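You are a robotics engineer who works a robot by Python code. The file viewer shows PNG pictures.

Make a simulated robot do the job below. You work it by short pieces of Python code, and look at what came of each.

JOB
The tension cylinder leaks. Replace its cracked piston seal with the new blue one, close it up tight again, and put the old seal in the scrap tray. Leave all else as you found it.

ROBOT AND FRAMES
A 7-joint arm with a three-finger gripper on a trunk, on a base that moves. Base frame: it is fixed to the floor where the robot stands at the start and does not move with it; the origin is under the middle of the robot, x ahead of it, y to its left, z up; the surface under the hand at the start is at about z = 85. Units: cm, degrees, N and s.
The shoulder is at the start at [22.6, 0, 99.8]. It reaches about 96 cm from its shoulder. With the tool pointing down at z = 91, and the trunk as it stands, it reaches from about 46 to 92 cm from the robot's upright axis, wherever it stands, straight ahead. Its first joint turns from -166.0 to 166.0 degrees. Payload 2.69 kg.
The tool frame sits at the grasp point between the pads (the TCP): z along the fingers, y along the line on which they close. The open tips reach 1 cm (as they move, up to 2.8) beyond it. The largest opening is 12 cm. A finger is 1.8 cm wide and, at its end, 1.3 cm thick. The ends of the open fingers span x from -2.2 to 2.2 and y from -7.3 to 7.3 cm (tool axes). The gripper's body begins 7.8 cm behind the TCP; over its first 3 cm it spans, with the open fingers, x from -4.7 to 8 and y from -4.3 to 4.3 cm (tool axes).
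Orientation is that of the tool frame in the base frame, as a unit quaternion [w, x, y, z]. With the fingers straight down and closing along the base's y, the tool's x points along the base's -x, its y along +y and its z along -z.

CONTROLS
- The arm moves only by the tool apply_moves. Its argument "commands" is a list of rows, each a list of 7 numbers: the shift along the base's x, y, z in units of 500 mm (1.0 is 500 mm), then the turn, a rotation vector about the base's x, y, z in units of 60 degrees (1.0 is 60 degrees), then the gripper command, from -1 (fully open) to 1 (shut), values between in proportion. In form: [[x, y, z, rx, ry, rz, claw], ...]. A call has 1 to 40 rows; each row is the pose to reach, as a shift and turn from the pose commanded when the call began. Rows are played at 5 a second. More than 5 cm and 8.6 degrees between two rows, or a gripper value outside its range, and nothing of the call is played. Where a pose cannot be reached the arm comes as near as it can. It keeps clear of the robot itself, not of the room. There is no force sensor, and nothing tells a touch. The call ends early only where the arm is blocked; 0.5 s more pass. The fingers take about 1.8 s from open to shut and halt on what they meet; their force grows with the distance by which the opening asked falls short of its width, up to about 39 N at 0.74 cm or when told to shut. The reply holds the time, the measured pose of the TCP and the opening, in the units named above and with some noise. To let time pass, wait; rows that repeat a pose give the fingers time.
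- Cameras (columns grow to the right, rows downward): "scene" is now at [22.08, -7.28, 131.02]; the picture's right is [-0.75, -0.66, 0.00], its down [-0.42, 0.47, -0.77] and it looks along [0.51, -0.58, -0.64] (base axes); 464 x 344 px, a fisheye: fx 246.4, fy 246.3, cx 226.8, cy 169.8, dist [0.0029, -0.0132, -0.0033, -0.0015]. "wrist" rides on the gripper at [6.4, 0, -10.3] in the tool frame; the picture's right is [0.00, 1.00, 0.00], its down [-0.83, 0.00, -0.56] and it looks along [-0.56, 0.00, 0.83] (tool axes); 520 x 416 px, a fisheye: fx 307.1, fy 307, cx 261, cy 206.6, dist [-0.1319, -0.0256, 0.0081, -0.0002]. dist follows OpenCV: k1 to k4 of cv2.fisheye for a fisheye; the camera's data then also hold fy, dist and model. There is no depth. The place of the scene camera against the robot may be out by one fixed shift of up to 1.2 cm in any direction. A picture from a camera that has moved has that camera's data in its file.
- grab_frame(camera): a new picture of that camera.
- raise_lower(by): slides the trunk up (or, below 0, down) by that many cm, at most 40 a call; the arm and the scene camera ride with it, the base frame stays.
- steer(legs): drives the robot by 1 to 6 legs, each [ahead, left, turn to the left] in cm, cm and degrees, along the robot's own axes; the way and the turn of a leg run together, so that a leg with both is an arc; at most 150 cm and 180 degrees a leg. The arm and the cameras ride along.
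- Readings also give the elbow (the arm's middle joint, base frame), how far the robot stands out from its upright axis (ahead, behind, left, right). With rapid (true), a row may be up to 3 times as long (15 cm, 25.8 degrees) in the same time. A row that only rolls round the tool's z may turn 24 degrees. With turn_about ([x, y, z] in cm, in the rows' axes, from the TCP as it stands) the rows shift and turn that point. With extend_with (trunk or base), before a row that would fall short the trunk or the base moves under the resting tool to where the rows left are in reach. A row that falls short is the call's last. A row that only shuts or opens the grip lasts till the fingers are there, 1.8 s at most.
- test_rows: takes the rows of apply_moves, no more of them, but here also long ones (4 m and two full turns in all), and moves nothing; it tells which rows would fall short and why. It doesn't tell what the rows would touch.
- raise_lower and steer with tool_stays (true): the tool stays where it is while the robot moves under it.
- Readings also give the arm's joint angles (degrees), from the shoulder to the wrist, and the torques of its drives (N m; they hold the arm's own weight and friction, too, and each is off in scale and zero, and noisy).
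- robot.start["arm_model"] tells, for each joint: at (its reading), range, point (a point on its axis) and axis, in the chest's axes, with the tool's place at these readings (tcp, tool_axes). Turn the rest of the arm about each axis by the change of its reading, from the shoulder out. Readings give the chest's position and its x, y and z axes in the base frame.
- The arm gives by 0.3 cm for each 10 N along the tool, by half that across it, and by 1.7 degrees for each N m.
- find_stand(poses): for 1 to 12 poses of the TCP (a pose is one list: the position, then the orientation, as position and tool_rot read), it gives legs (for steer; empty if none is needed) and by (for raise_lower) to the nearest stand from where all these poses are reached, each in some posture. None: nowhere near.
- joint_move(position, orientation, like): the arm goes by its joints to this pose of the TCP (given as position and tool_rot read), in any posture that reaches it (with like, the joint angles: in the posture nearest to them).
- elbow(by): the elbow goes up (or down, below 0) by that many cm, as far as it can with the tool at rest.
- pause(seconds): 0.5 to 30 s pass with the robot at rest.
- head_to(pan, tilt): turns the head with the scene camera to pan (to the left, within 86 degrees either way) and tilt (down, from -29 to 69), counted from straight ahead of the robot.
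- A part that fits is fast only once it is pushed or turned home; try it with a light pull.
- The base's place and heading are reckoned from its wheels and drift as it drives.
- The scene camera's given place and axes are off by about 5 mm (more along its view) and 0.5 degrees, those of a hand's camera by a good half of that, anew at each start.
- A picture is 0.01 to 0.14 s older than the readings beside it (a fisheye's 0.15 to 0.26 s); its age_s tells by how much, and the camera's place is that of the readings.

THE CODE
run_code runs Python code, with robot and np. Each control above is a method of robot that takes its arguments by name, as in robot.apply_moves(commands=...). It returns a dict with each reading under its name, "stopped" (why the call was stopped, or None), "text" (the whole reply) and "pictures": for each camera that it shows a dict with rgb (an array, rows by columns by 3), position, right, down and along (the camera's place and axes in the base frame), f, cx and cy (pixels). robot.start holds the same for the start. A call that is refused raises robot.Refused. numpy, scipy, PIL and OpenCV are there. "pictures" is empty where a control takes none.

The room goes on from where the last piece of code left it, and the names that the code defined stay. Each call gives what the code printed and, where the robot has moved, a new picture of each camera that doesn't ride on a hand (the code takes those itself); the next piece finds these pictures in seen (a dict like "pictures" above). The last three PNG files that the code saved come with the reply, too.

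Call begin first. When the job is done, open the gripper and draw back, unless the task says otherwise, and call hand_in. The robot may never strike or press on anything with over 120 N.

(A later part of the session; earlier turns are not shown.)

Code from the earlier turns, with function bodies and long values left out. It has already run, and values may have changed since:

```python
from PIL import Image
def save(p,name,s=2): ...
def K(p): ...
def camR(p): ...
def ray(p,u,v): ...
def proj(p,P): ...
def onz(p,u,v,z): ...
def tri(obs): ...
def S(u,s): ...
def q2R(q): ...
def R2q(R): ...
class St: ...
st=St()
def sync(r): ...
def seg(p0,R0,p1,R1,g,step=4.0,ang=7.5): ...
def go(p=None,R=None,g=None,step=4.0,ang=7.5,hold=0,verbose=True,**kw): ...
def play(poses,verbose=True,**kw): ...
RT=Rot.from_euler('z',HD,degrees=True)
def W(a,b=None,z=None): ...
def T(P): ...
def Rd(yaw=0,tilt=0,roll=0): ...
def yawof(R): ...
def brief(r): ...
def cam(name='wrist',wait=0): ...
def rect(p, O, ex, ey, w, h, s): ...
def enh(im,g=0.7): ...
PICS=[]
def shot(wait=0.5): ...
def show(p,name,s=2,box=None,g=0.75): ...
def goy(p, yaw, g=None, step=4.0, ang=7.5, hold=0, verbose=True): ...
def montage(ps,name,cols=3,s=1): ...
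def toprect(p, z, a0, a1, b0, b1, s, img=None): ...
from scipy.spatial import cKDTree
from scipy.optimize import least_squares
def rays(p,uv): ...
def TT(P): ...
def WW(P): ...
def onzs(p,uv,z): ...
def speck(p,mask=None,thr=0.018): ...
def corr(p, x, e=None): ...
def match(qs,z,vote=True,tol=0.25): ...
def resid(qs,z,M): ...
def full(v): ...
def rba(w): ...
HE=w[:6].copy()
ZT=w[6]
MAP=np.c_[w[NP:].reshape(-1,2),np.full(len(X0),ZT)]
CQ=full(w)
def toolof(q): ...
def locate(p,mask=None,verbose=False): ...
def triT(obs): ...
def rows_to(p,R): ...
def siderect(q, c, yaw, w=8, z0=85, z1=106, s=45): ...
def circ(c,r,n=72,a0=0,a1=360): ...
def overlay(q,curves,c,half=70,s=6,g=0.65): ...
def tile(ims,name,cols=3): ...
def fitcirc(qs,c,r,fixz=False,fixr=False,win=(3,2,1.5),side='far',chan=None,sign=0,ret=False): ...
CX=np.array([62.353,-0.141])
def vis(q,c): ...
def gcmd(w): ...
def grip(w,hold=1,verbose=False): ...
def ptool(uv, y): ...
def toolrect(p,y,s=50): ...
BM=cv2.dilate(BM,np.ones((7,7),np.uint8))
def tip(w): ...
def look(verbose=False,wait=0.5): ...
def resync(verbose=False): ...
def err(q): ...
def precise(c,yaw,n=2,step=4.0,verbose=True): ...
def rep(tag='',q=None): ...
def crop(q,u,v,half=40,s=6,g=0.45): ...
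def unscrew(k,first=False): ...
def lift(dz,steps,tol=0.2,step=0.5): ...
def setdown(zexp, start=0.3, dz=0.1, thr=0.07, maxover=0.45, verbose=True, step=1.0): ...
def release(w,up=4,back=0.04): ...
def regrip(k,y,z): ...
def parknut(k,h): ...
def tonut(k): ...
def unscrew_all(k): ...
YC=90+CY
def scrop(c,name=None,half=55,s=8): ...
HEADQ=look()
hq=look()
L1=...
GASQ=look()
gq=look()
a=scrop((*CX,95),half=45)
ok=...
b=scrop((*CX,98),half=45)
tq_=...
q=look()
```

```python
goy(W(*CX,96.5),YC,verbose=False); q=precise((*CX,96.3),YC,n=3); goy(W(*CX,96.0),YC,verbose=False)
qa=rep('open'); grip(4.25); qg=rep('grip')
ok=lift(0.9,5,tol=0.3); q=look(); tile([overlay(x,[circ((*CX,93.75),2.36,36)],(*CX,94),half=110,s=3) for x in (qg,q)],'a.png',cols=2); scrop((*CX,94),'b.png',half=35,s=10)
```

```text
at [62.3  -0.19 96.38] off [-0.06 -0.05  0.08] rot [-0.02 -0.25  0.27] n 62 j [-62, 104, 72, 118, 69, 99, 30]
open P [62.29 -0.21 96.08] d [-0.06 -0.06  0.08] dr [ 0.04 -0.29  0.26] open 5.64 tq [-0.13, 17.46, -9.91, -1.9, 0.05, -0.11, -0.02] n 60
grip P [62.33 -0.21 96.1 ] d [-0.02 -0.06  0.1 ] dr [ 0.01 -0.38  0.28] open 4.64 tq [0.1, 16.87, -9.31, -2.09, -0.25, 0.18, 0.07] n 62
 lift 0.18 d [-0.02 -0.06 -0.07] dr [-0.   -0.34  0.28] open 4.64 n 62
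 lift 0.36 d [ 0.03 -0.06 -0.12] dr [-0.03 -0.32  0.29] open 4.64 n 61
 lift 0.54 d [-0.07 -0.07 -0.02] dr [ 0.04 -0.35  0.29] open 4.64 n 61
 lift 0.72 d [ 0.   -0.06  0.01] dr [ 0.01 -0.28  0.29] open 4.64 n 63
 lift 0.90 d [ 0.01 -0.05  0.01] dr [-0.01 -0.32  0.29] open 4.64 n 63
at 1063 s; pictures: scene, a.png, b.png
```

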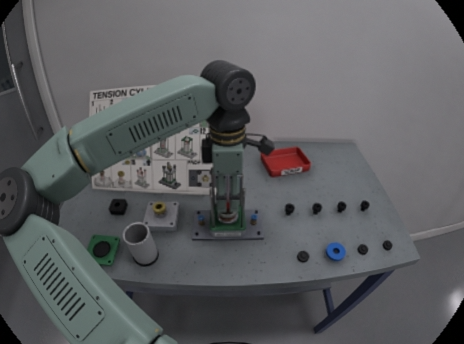

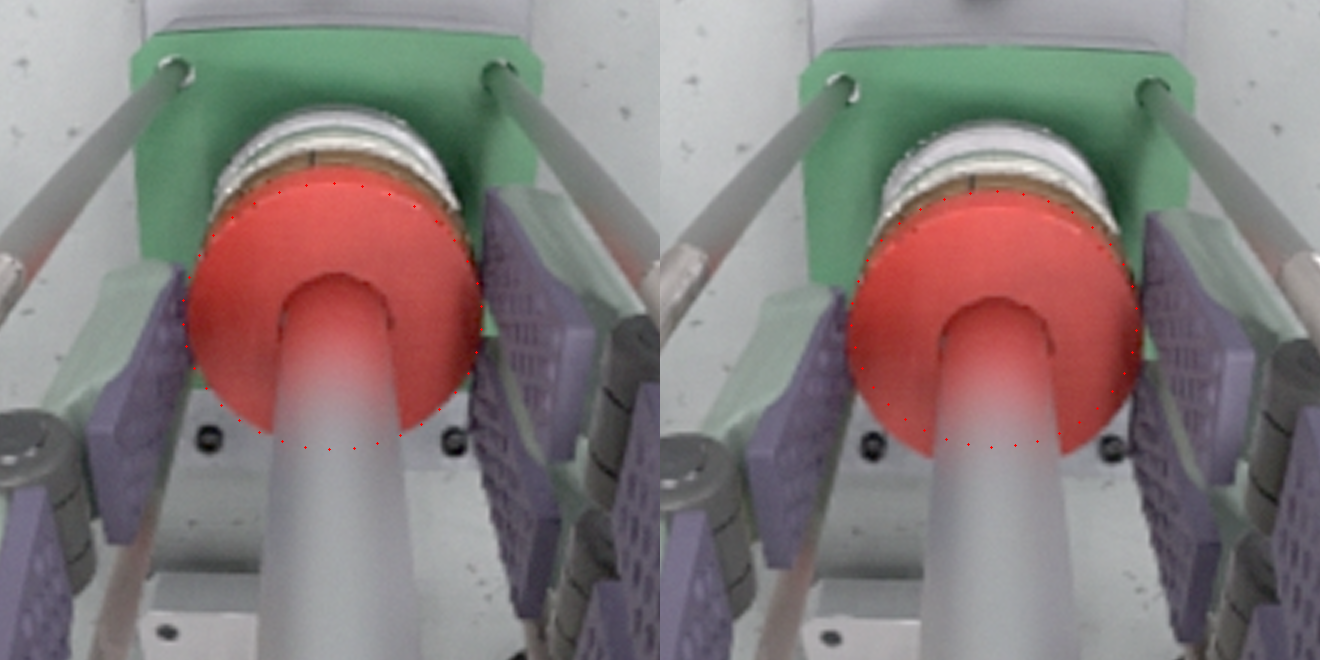

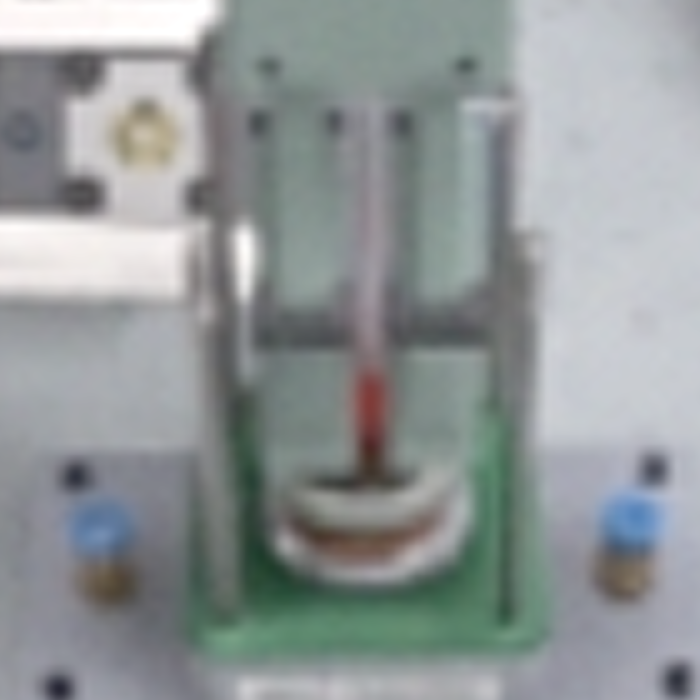

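```python
q=setdown(96.1,start=0.3,dz=0.08,thr=0.09,maxover=0.3,step=0.3)
goy(W(*CX,96.1),YC,verbose=False)
qs=[rep('0')]
for dy in [4,8]:
    goy(None,YC+dy,ang=2,verbose=False); qs.append(rep(dy))
tile([enh(toprect(q,92.6,CX[0]-3.5,CX[0]+3.5,CX[1]-4.5,CX[1]+2.5,70)[0],.6) for q in qs],'a.png',cols=3)
goy(None,YC,ang=2,verbose=False); rep('back')
blk=[CQ[25],CQ[26],CQ[27],GASQ]
tile([enh(toprect(q,87.1,64,71,27,34,70)[0],.4) for q in blk],'b.png',cols=2)
```

```text
contact at z 96.114 (expected 96.100) defl 0.16 P [62.41 -0.15 96.11] dr [ 0.   -0.29  0.3 ]
0 P [62.42 -0.14 96.12] d [ 0.06 -0.    0.02] dr [-0.   -0.28  0.3 ] open 4.64 tq [0.12, 18.45, -11.41, -2.32, -0.06, 0.18, -0.01] n 59
4 P [62.32 -0.22 96.12] d [-0.03 -0.08  0.02] dr [ 0.09 -0.22 -0.03] open 4.64 tq [0.13, 18.52, -11.18, -2.11, -0.07, -0.16, 0.04] n 63
8 P [62.39 -0.14 96.12] d [ 0.03 -0.    0.02] dr [-0.36 -0.13  0.19] open 4.64 tq [-0.72, 17.65, -11.47, -2.65, -0.06, -0.13, 0.02] n 57
back P [62.38 -0.12 96.11] d [0.03 0.02 0.01] dr [-0.07 -0.03  0.18] open 4.64 tq [0.08, 18.0, -11.19, -2.92, -0.03, 0.07, 0.07] n 62
at 1075 s; pictures: scene, a.png, b.png
```

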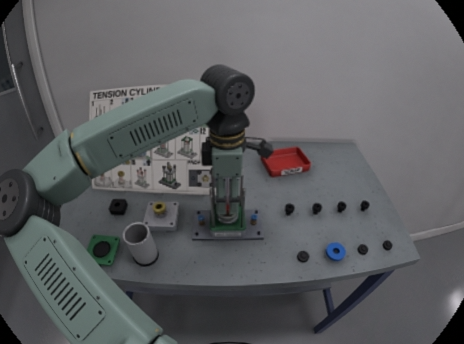

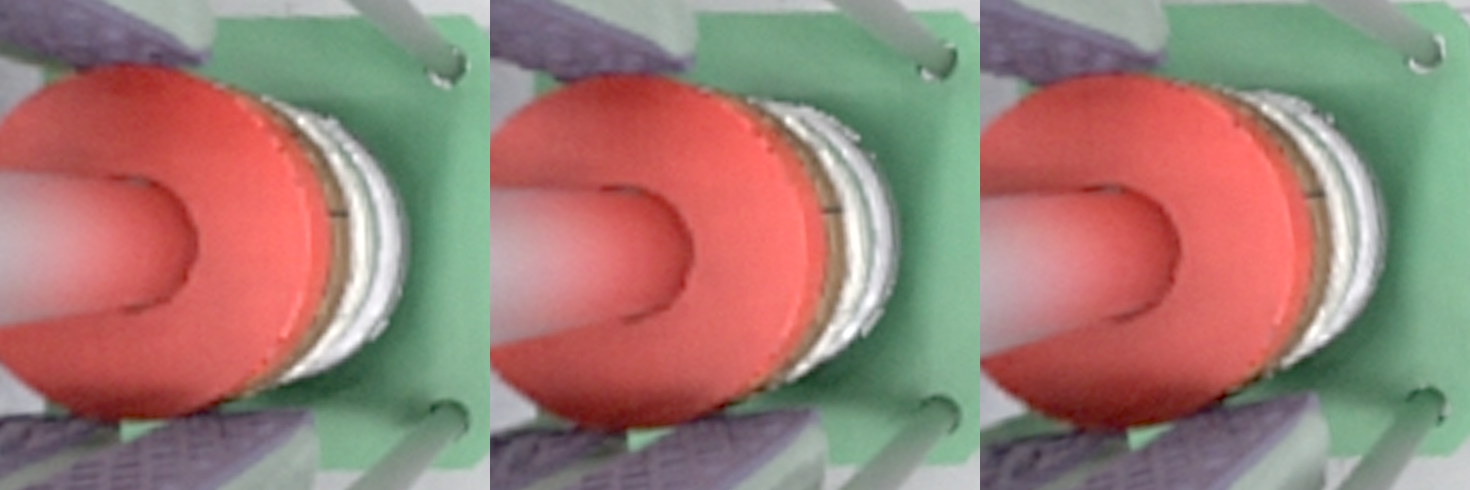

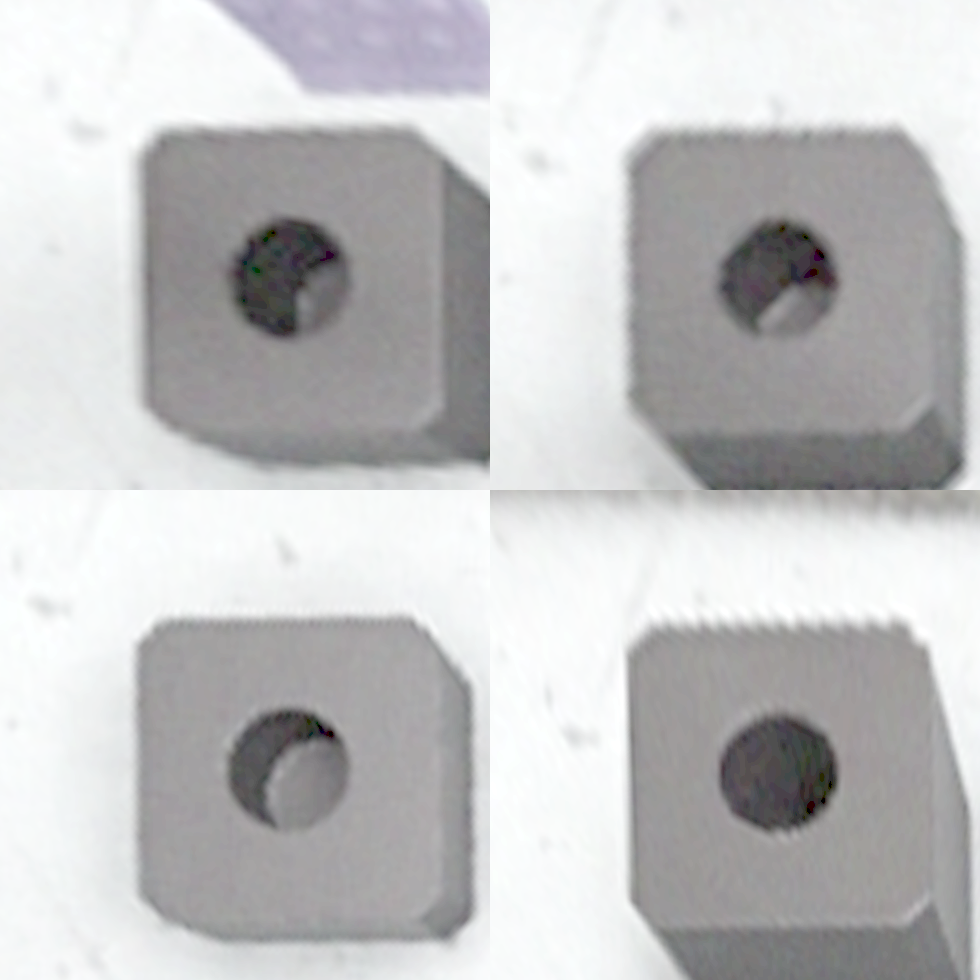

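```python
grip(5.6); goy(W(*CX,108.5),YC,step=1.5,verbose=False)
goy(W(66,28,106),YC,verbose=False)
BV=[]
for y in [90,135,180,45]:
    c=np.array([66.9,29.9,96.5])+2*np.array([np.cos(np.radians(y)),np.sin(np.radians(y)),0])*(0.0 if y==45 else 1)
    goy(W(c),y,verbose=False); BV.append(look())
print([q['nm'] for q in BV])
BK=fitcirc(BV+[CQ[25],CQ[26],CQ[27]],(66.95,29.9,87.1),0.85,side='far',sign=1,win=(4,3,2,1.5))
tile([overlay(q,[circ(BK[:3],BK[3],24)],BK[:3],half=50,s=6,g=0.4) for q in BV],'a.png',cols=2)
```

```text
[np.int64(27), np.int64(34), np.int64(43), np.int64(32)]
circle [67.048, 29.921, 86.962, 0.896] n 227 med 0.12
at 1090 s; pictures: scene, a.png
```

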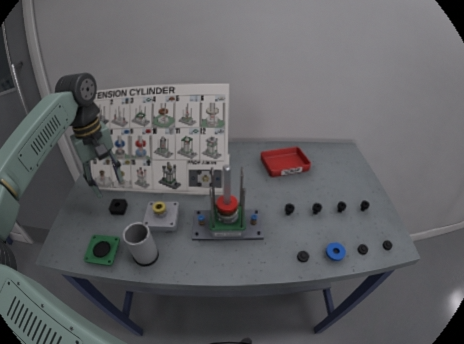

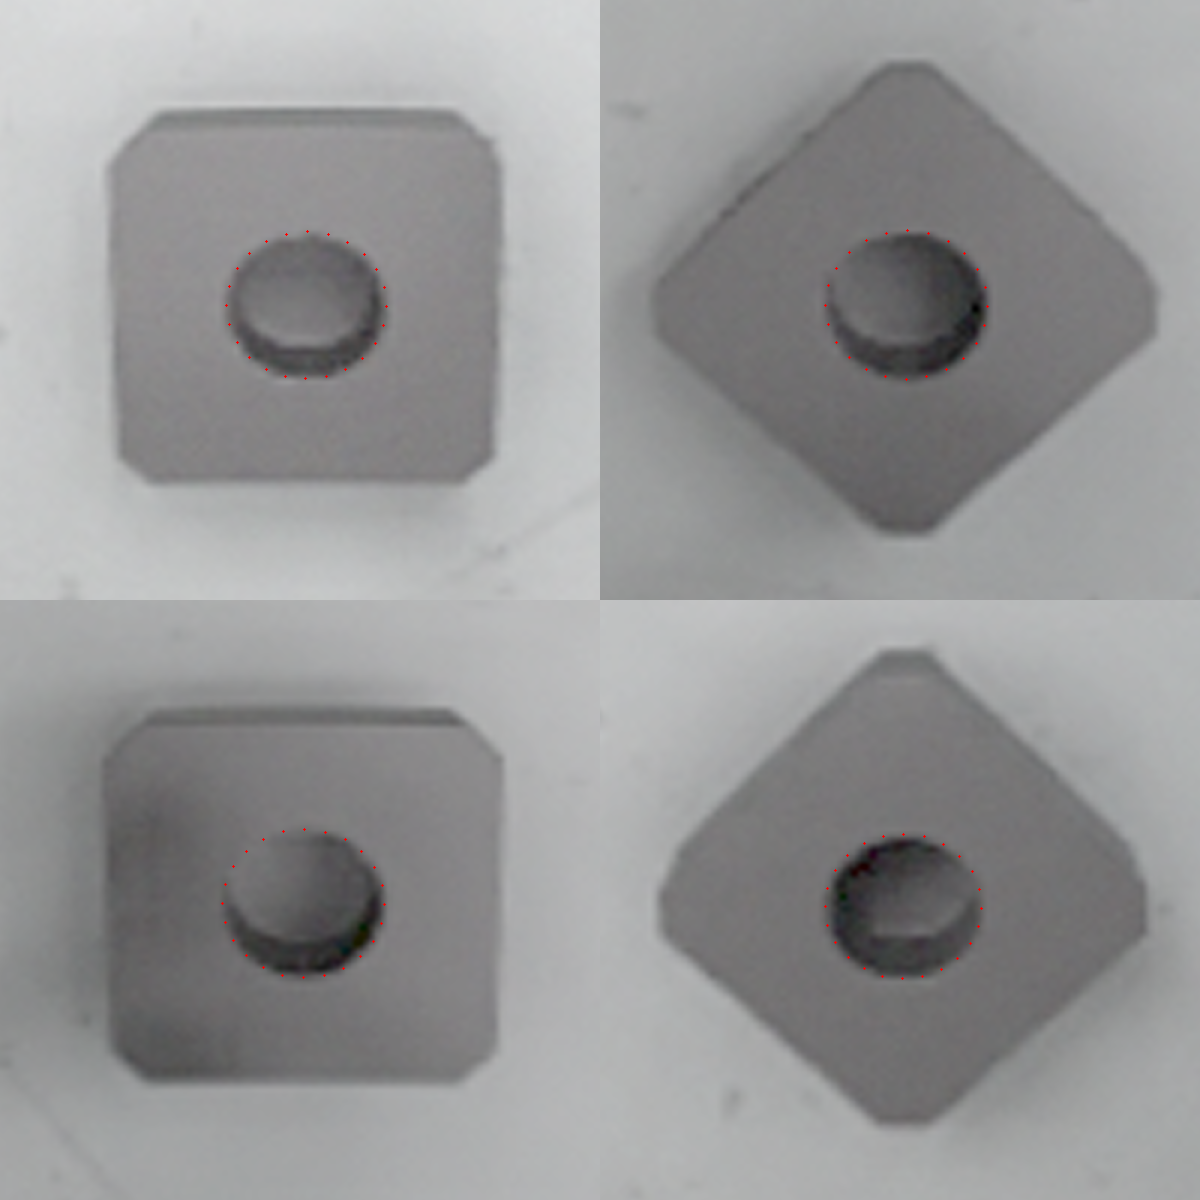

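```python
goy(W(66,28,109),YC,verbose=False); goy(W(*CX,109),YC,verbose=False); grip(2.8)
pre=look()
precise((*CX,105.5),YC,step=1.5); q=precise((*CX,102.5),YC,step=1)
grip(0); qg=rep('grip')
ok=lift(1.5,3,tol=0.3); a=scrop((*CX,93),half=35,s=10)
if ok: ok=lift(4.5,3,tol=0.3)
b=scrop((*CX,94),half=35,s=10); tile([a,b],'a.png',cols=2); PQ=look(); show(PQ,'b.png',2.5)
```

```text
at [ 62.37  -0.16 105.52] off [ 0.02 -0.02  0.02] rot [ 0.15 -0.06  0.11] n 78 j [-63, 116, 66, 109, 58, 102, 35]
at [ 62.38  -0.05 102.49] off [ 0.03  0.09 -0.01] rot [-0.42 -0.04  0.09] n 73 j [-63, 113, 69, 112, 60, 99, 34]
grip P [ 62.39  -0.06 102.5 ] d [ 0.03  0.08 -0.  ] dr [-0.38 -0.02  0.15] open 1.52 tq [0.1, 16.81, -10.22, -2.99, 0.05, -0.04, 0.09] n 82
 lift 0.50 d [ 0.06  0.07 -0.11] dr [-0.33  0.02  0.09] open 1.52 n 83
 lift 1.00 d [ 0.07  0.08 -0.02] dr [-0.36 -0.04  0.08] open 1.52 n 82
 lift 1.50 d [0.1  0.14 0.01] dr [-0.36 -0.04  0.1 ] open 1.52 n 83
 lift 1.50 d [0.09 0.17 0.01] dr [0.04 0.05 0.1 ] open 1.52 n 78
 lift 3.00 d [ 0.05  0.05 -0.01] dr [ 0.13 -0.01  0.07] open 1.52 n 79
 lift 4.50 d [ 0.01  0.2  -0.03] dr [0.06 0.03 0.1 ] open 1.52 n 81
at 1114 s; pictures: scene, a.png, b.png
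```

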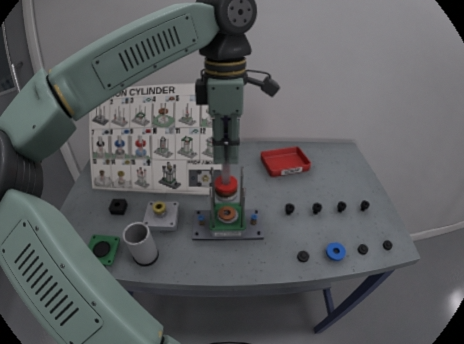

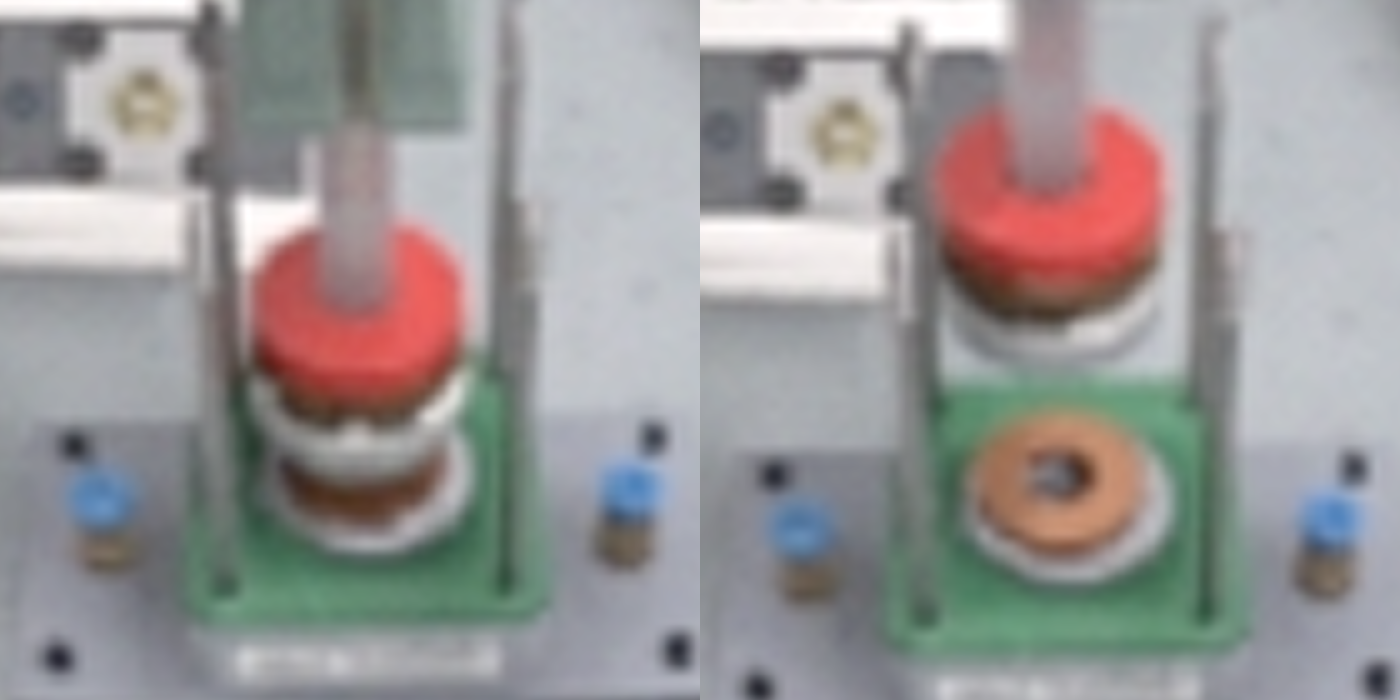

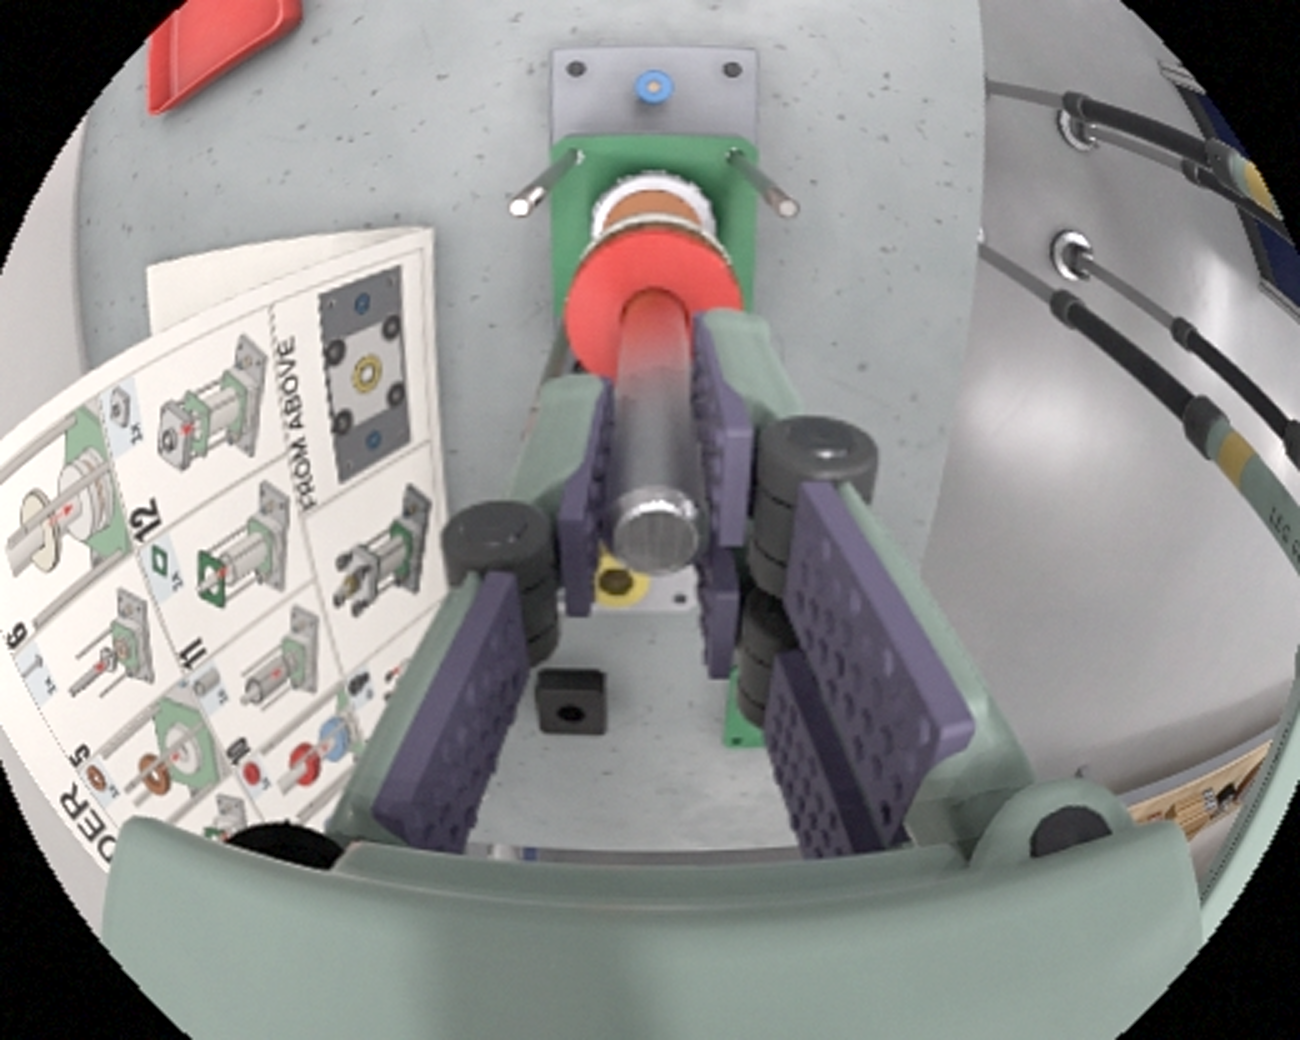

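```python
def intool(q,c): return q['R'].inv().apply(WW(np.array(c,float))-WW(q['P']))
red=lambda im:im[...,0]-im[...,1]
k=fitcirc([qg],(*CX,93.75),2.35,fixz=True,fixr=True,side='all',chan=red,sign=-1); print(intool(qg,k[:3]))
k=fitcirc([PQ],(*PQ['P'][:2],PQ['P'][2]-8.75),2.35,fixz=True,fixr=True,side='all',chan=red,sign=-1); print(intool(PQ,k[:3]))
o1=overlay(PQ,[circ(k[:3],k[3],36)],k[:3],half=60,s=6)
goy(W(*CX,113.9),YC,step=1,verbose=False); goy(W(62.3,10,113.5),YC,step=1.5); goy(W(*BK[:2],106),YC,step=1.5)
q=precise((*BK[:2],102.6),YC,step=1)
k=fitcirc([q],(*q['P'][:2],q['P'][2]-8.75),2.35,fixz=True,fixr=True,side='all',chan=red,sign=-1); print(intool(q,k[:3]))
tile([o1,overlay(q,[circ(k[:3],k[3],36)],k[:3],half=60,s=6)],'a.png',cols=2); scrop((*BK[:2],90),'b.png',half=30,s=12)
```

```text
circle [62.353, -0.183, 93.75, 2.35] n 39 med 0.25
[0.06 0.04 8.75]
circle [62.328, -0.024, 99.704, 2.35] n 39 med 0.26
[0.1  0.04 8.75]
t 1117.1 T[ 62.25  10.25 113.53] yaw 90.7 zax [0.001, -0.003, -1.0] open 1.52 j [-70, 116, 59, 96, 58, 114, 49] tq [0.37, 19.62, -10.23, -3.21, 0.1, 0.06, 0.03] stop None
t 1120.6 T[ 67.11  30.13 105.9 ] yaw 90.7 zax [0.0, 0.0, -1.0] open 1.52 j [-76, 108, 71, 79, 75, 111, 81] tq [-0.55, 26.02, -12.0, -1.63, 0.09, -0.08, 0.03] stop None
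at [ 67.04  29.87 102.58] off [-0.   -0.05 -0.02] rot [-0.43  0.   -0.41] n 22 j [-78, 108, 76, 83, 72, 106, 81]
circle [67.025, 29.706, 93.827, 2.35] n 39 med 0.25
[0.1  0.02 8.75]
at 1124 s; pictures: scene, a.png, b.png
```

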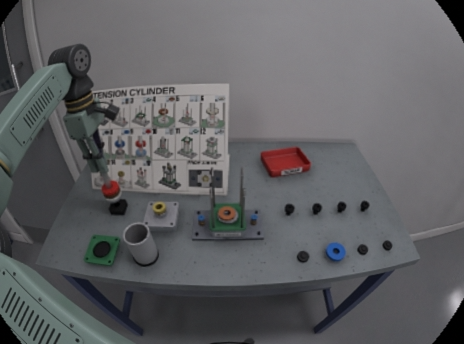

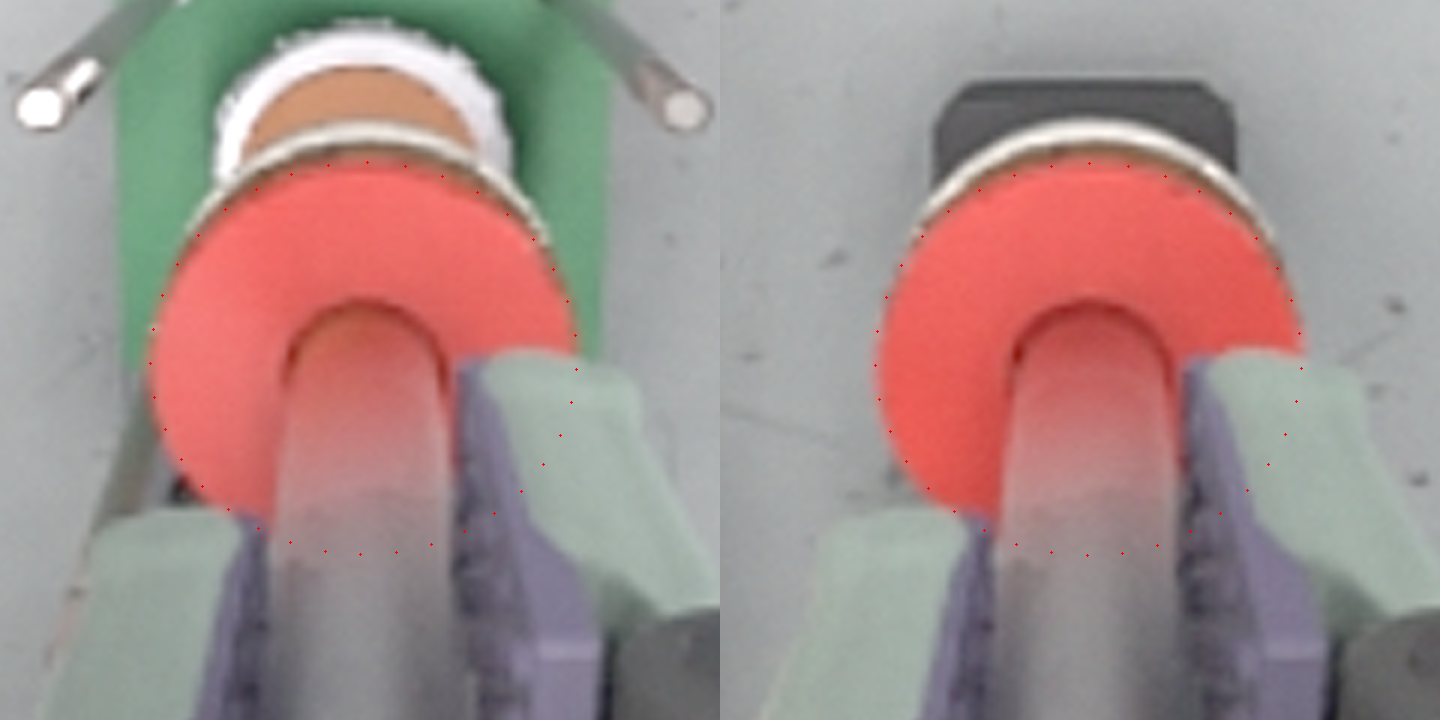

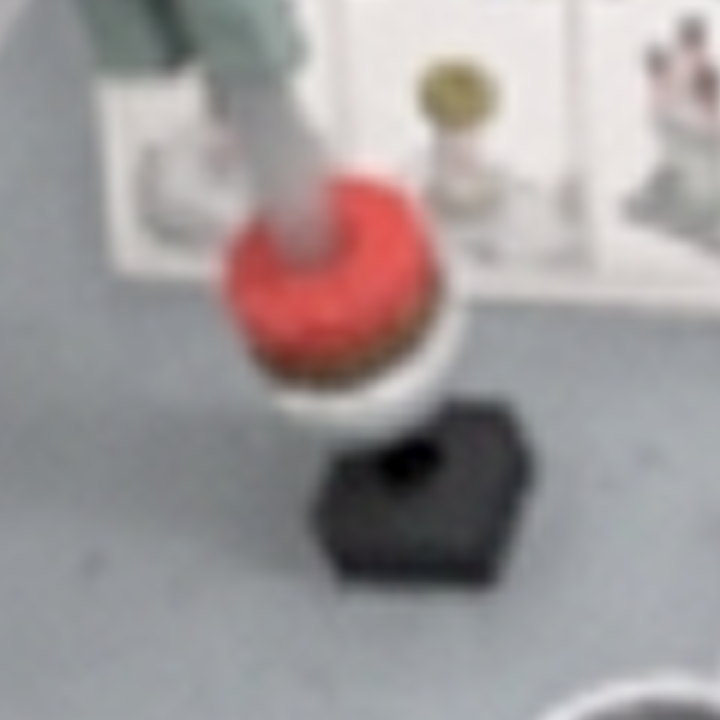

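```python
def ptw(q,pt): return q['P']+RT.inv().apply(q['R'].apply(pt))
def align(pt,xy,z,R,n=4,tol=0.03,verbose=True,step=1.0):
    # bring tool-frame point pt over xy, TCP at height z, orientation R (free air only)
    tgt=np.array([*xy,0])-RT.inv().apply(R.apply(pt)); tgt[2]=z
    go(W(tgt),R,step=step,verbose=False)
    for i in range(n):
        q=look(); e=ptw(q,pt)[:2]-xy; dr=(R*q['R'].inv()); ez=q['P'][2]-z
        if np.linalg.norm(e)<tol and np.degrees(dr.magnitude())<0.35: break
        if i==n-1: break
        if np.degrees(dr.magnitude())>0.3:
            st.p=WW(q['P']); st.R=q['R']; go(W(tgt),R,verbose=False)
        else:
            go(st.p-RT.apply([e[0]*0.9,e[1]*0.9,0]),verbose=False)
    st.p=WW(q['P']); st.R=q['R']
    if verbose: print('aligned e',e,'z %.2f'%q['P'][2],'rot',RT.inv().apply(np.degrees((q['R']*R.inv()).as_rotvec())),'n',q['nm'],'it',i)
    return q
def insert(pt,xy,zend,dz=0.2,thr=0.16,gain=0.7,verbose=True,maxcorr=0.25):
    # step down to TCP height zend, keeping pt over xy; stops when the hand no longer follows
    z=TT(st.p)[2]; tot=np.zeros(2); prev=0
    while z>zend+1e-6:
        z=max(z-dz,zend); c=TT(st.p)
        q=None
        go(W(c[0],c[1],z),verbose=False); q=look(); d=q['P'][2]-z; e=ptw(q,pt)[:2]-xy
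        if verbose: print('  z %.2f d %.2f'%(q['P'][2],d),'e',e,'dr',err(q)[1],'open',q['open'])
        if d>thr or not st.ok: return q,False
        if gain and np.linalg.norm(e)>0.03 and np.linalg.norm(tot-gain*e)<maxcorr:
            tot-=gain*e; c=TT(st.p); go(W(c[0]-gain*e[0],c[1]-gain*e[1],z),verbose=False)
    return q,True
STUB=np.array([0.12,0.03,14.0])
q=align(STUB,BK[:2],101.9,Rd(YC))
q,ok=insert(STUB,BK[:2],99.1,dz=0.2,thr=0.2)
scrop((*BK[:2],89),'b.png',half=30,s=12)
```

```text
aligned e [ 0.   -0.01] z 101.86 rot [0.02 0.01 0.08] n 24 it 3
  z 101.67 d 0.02 e [ 0.04 -0.  ] dr [-0.02  0.02  0.04] open 1.52
  z 101.45 d -0.01 e [0.06 0.01] dr [-0.    0.07  0.05] open 1.52
  z 101.21 d -0.05 e [-0.08  0.02] dr [-0.    0.05  0.01] open 1.52
  z 101.06 d 0.01 e [0.06 0.01] dr [-0.14  0.02  0.02] open 1.52
  z 100.81 d -0.04 e [-0.06  0.05] dr [ 0.26  0.05 -0.01] open 1.52
  z 100.62 d -0.03 e [0.07 0.07] dr [0.28 0.11 0.01] open 1.52
  z 100.41 d -0.05 e [-0.08  0.01] dr [0.34 0.08 0.05] open 1.52
  z 100.24 d -0.02 e [0.09 0.06] dr [0.28 0.19 0.01] open 1.52
  z 99.97 d -0.09 e [ 0.03 -0.02] dr [0.33 0.02 0.01] open 1.52
  z 99.75 d -0.11 e [-0.03 -0.01] dr [0.32 0.07 0.06] open 1.52
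  z 99.60 d -0.06 e [ 0.08 -0.01] dr [ 0.3   0.1  -0.02] open 1.52
  z 99.60 d 0.14 e [0.01 0.02] dr [0.39 0.03 0.04] open 1.52
  z 99.60 d 0.34 e [0.01 0.01] dr [ 0.47 -0.05  0.03] open 1.52
at 1146 s; pictures: scene, b.png
```

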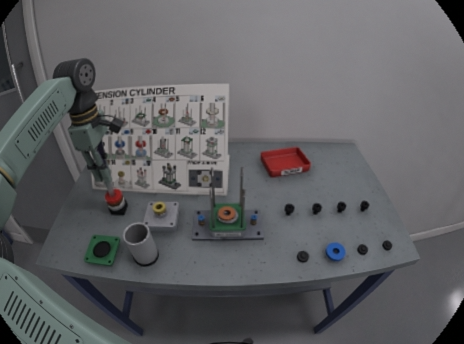

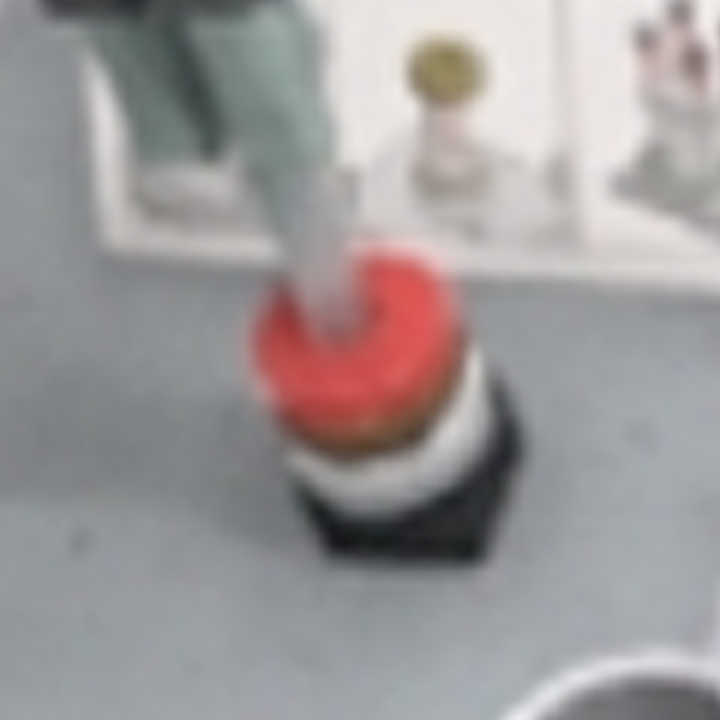

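```python
c=TT(st.p)
for z in [99.0,99.6,99.75,99.9,100.05,100.2,99.6,99.5]:
    go(W(c[0],c[1],z),step=0.3,verbose=False); rep(z)
```

```text
99.0 P [67.05 29.94 99.58] d [0.08 0.04 0.58] dr [ 0.47 -0.14  0.05] open 1.52 tq [-0.97, 18.09, -6.72, -1.16, 0.12, 0.1, 0.09] n 24
99.6 P [67.01 29.96 99.61] d [0.04 0.06 0.01] dr [0.38 0.03 0.02] open 1.52 tq [-0.07, 24.11, -11.45, -1.78, -0.04, 0.28, 0.09] n 22
99.75 P [67.03 30.01 99.74] d [ 0.06  0.12 -0.01] dr [0.29 0.02 0.06] open 1.52 tq [0.79, 24.73, -12.8, -2.03, -0.04, 0.2, 0.14] n 23
99.9 P [67.04 30.   99.96] d [0.07 0.1  0.06] dr [ 0.34 -0.02  0.03] open 1.52 tq [0.32, 25.57, -12.48, -2.07, 0.01, 0.09, 0.06] n 22
100.05 P [67.08 30.02 99.99] d [ 0.11  0.12 -0.06] dr [0.35 0.06 0.06] open 1.52 tq [0.51, 25.46, -12.2, -2.2, -0.1, 0.09, 0.1] n 23
100.2 P [ 67.1   30.03 100.18] d [ 0.13  0.13 -0.02] dr [0.3  0.05 0.05] open 1.52 tq [0.09, 25.63, -12.69, -2.08, 0.04, 0.09, 0.05] n 20
99.6 P [67.1  30.01 99.6 ] d [0.14 0.11 0.  ] dr [0.45 0.14 0.05] open 1.52 tq [0.2, 24.42, -12.02, -2.06, 0.06, 0.12, 0.13] n 23
99.5 P [67.   29.96 99.63] d [0.03 0.07 0.13] dr [ 0.45 -0.2   0.07] open 1.52 tq [-0.59, 22.48, -11.83, -1.2, -0.09, 0.17, 0.04] n 23
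at 1155 s; pictures: scene
```

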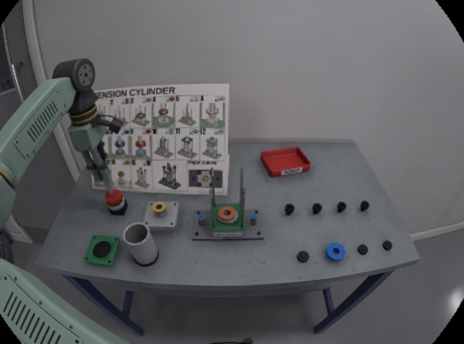

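```python
go(W(c[0],c[1],99.58),verbose=False); grip(2.8); grip(5.8); qf=resync()
k=fitcirc([qf],(*BK[:2],90.85),2.35,fixz=True,fixr=True,side='all',chan=red,sign=-1)
PB=k[:2].copy()
precise((*PB,95),YC,step=1); q=precise((*PB,93.35),YC,step=0.6); goy(W(*PB,93.1),YC,verbose=False)
qa=rep('open'); grip(4.2); qg=rep('grip'); a=scrop((*BK[:2],89),half=30,s=12)
ok=lift(0.8,4,tol=0.3); q=look(); tile([overlay(x,[circ((*PB,90.85),2.35,36)],(*PB,91),half=110,s=3) for x in (qg,q)],'a.png',cols=2); tile([a,scrop((*BK[:2],89),half=30,s=12)],'b.png',cols=2)
```

```text
circle [67.046, 29.882, 90.85, 2.35] n 48 med 0.37
at [67.11 29.91 94.93] off [ 0.07  0.03 -0.07] rot [ 0.23  0.24 -0.16] n 18 j [-80, 103, 80, 89, 77, 100, 78]
few matches 2
few matches 2
at [66.82 29.76 93.36] off [-0.22 -0.12  0.01] rot [ 0.29  0.14 -0.33] n 2 j [-80, 102, 81, 91, 78, 98, 78]
open P [67.19 29.91 93.11] d [0.14 0.03 0.01] dr [ 0.26  0.19 -0.14] open 5.79 tq [0.1, 22.67, -11.18, -1.31, 0.08, -0.05, 0.18] n 18
grip P [67.18 29.91 93.13] d [0.13 0.03 0.03] dr [ 0.23  0.11 -0.13] open 4.65 tq [-0.33, 22.89, -11.55, -1.05, 0.04, 0.01, 0.13] n 15
 lift 0.20 d [ 0.14  0.03 -0.17] dr [ 0.22  0.17 -0.15] open 4.65 n 16
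 lift 0.40 d [ 0.18  0.06 -0.21] dr [ 0.17  0.27 -0.12] open 4.65 n 17
 lift 0.60 d [ 0.15  0.05 -0.16] dr [ 0.19  0.25 -0.14] open 4.65 n 19
 lift 0.80 d [ 0.17  0.05 -0.17] dr [ 0.17  0.22 -0.17] open 4.65 n 19
at 1172 s; pictures: scene, a.png, b.png
```

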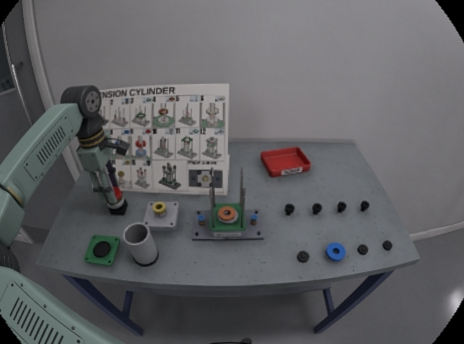

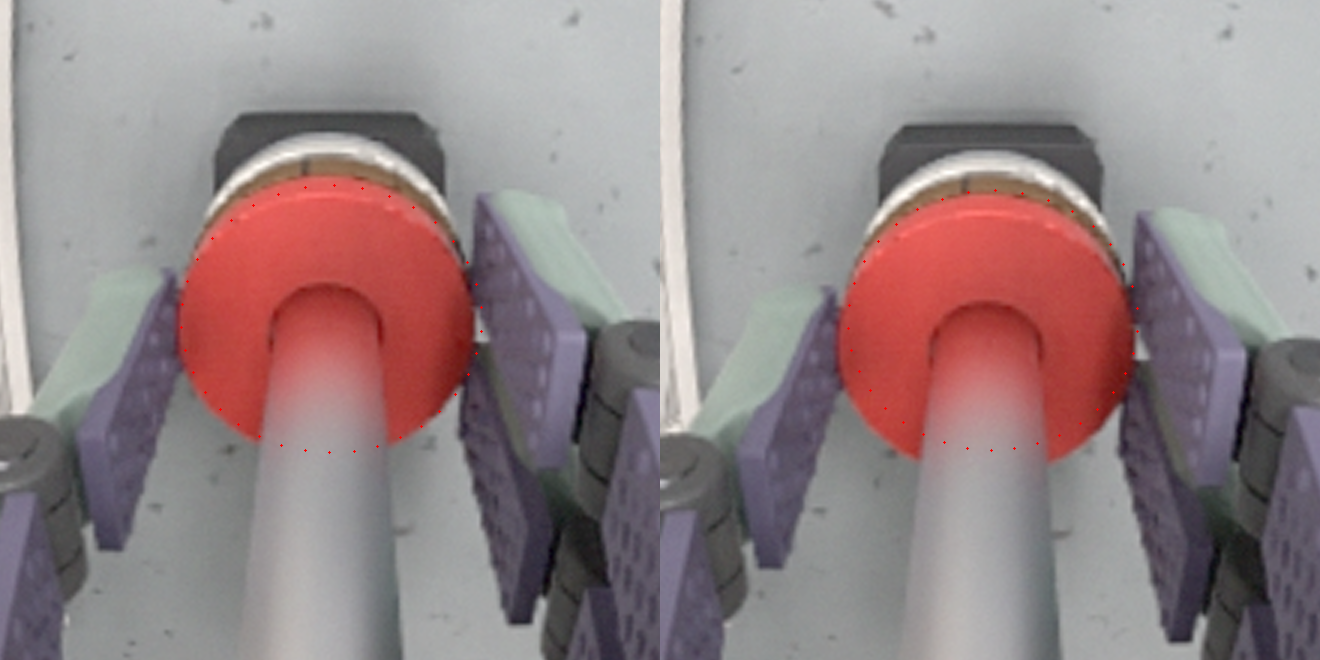

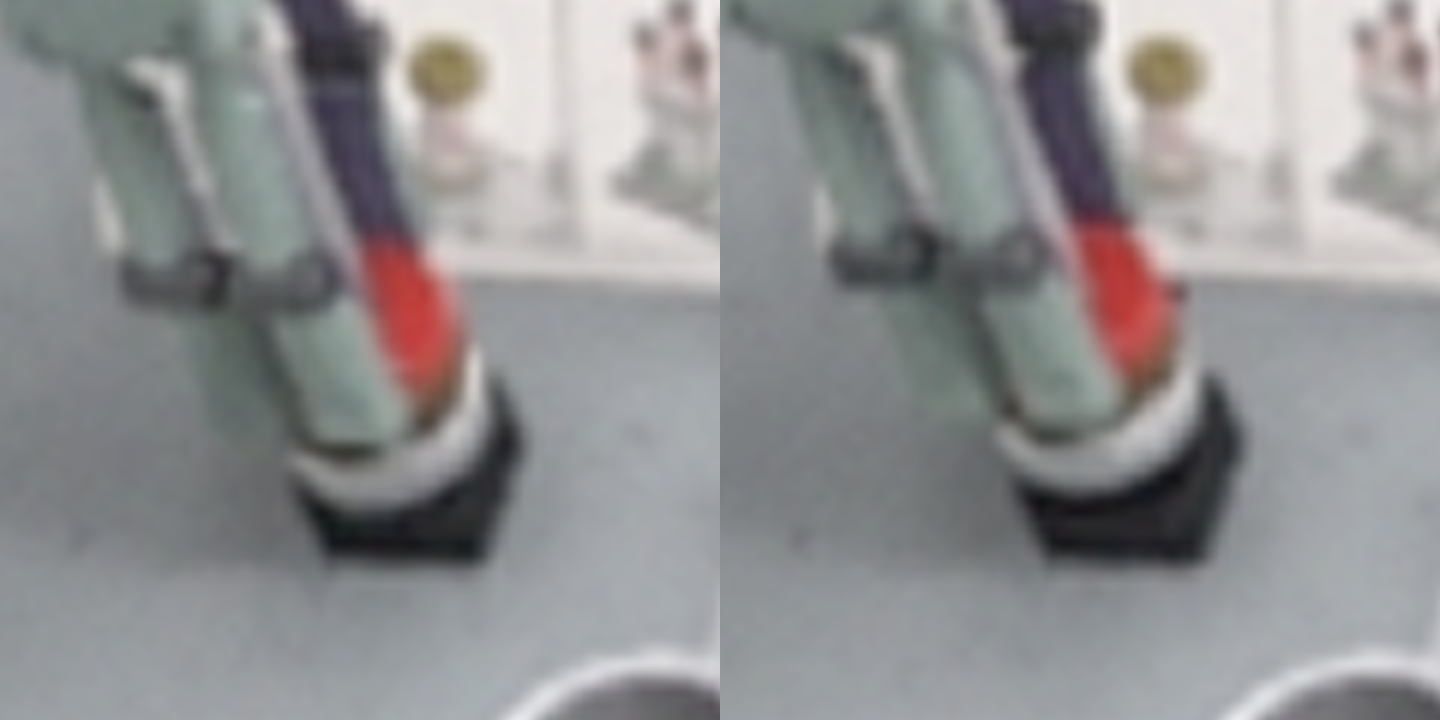

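```python
def locate(p,mask=None,verbose=False):
    q=corr(p,HE); sp=speck(q,mask); e=np.zeros(6); sg=np.array([.06,.06,.06,.07,.07,.07]); MW=WW(MAP); nm=0
    if len(sp)>=3:
        X=onzs(q,sp[:,:2],ZT)[:,:2]; D=(MAP[None,:,:2]-X[:,None]).reshape(-1,2); D=D[np.linalg.norm(D,axis=1)<0.45]
        if len(D)>=4:
            t=cKDTree(D); c=np.array([len(x) for x in t.query_ball_point(D,0.08)]); sh=D[t.query_ball_point(D[c.argmax()],0.08)].mean(0)
            if c.max()>=4: e[:3]=RT.apply([*sh,0])
    for tol in [3,1.5,0.9]:
        if len(sp)<3: break
        q=corr(p,HE,e); uv=proj(q,MW); ok=((MW-q['position'])@q['along']/np.linalg.norm(MW-q['position'],axis=1))>0.45
        d,k=cKDTree(uv[ok]).query(sp[:,:2]); m=d<tol; X=MW[ok][k[m]]; o=sp[m,:2]; nm=int(m.sum())
        if nm<3: break
        s=least_squares(lambda e:np.r_[((proj(corr(p,HE,e),X)-o)/0.25).ravel(),e/sg],e,loss='soft_l1',f_scale=1.5); e=s.x
    q=corr(p,HE,e); q['nm']=nm; q['e']=e; q['P'],q['R']=toolof(q); q['P']=TT(q['P']); q['sp']=sp
    if verbose: print('loc n',nm,'e',e,'tool',q['P'],'minus cmd',q['P']-TT(p['cp']))
    return q
def growmap(qs,minobs=2):
    global MAP
    A=np.concatenate([np.c_[onzs(q,q['sp'][:,:2],ZT)[:,:2],np.full(len(q['sp']),i)] for i,q in enumerate(qs) if q['nm']>=15])
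    A=A[cKDTree(MAP[:,:2]).query(A[:,:2])[0]>0.2]; t=cKDTree(A[:,:2]); nb=t.query_ball_point(A[:,:2],0.07); used=np.zeros(len(A),bool); new=[]
    for i in np.argsort([-len(a) for a in nb]):
        if used[i]: continue
        c=A[nb[i],:2].mean(0)
        if len(set(A[nb[i],2]))>=minobs: new.append([*c,ZT])
        used[t.query_ball_point(c,0.2)]=True
    MAP=np.r_[MAP,np.array(new)]; print('map +',len(new),len(MAP))
growmap([locate(q,BM) for q in BV+[CQ[25],CQ[26],CQ[27]][:0]]+[locate(p,BM) for p in [PICS[25],PICS[26],PICS[27],PICS[HEADQ['id']],PICS[GASQ['id']],PICS[hq['id']],PICS[gq['id']],PICS[tq_['id']],PICS[qf['id']],PICS[qg['id']]]])
go(W(*PB,93.2)+RT.apply([-0.1,0,0]),step=0.3,verbose=False); rep('down')
go(st.p-[0,0,0.5],verbose=False); qs=[rep('press')]
for dy in [8,20,45]:
    goy(None,YC+dy,ang=3,verbose=False); qs.append(rep(dy))
tile([crop(q,261,135,half=60,s=5,g=0.8) for q in qs],'a.png',cols=2)
```

```text
map + 143 666
down P [67.11 29.95 93.35] d [0.16 0.07 0.15] dr [ 0.17  0.22 -0.13] open 4.65 tq [0.11, 25.28, -12.44, -1.12, 0.16, 0.17, 0.02] n 41
press P [67.06 29.92 93.11] d [0.11 0.04 0.41] dr [ 0.32 -0.16 -0.18] open 4.65 tq [-0.57, 21.01, -9.59, -0.89, -0.08, 0.47, 0.03] n 43
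8 P [67.07 29.87 93.12] d [ 0.12 -0.02  0.42] dr [ 0.14 -0.12 -0.27] open 4.65 tq [0.09, 22.16, -9.59, -1.35, -0.11, 0.2, 0.0] n 35
20 P [67.1  29.84 93.1 ] d [ 0.15 -0.04  0.4 ] dr [-0.02 -0.23 -0.11] open 4.65 tq [0.02, 21.7, -9.41, -1.87, -0.14, 0.29, 0.06] n 35
45 P [67.05 29.87 93.1 ] d [ 0.11 -0.01  0.4 ] dr [ 0.28 -0.21 -0.02] open 4.65 tq [0.25, 21.85, -10.61, -0.41, -0.11, 0.05, -0.04] n 43
at 1180 s; pictures: scene, a.png
```

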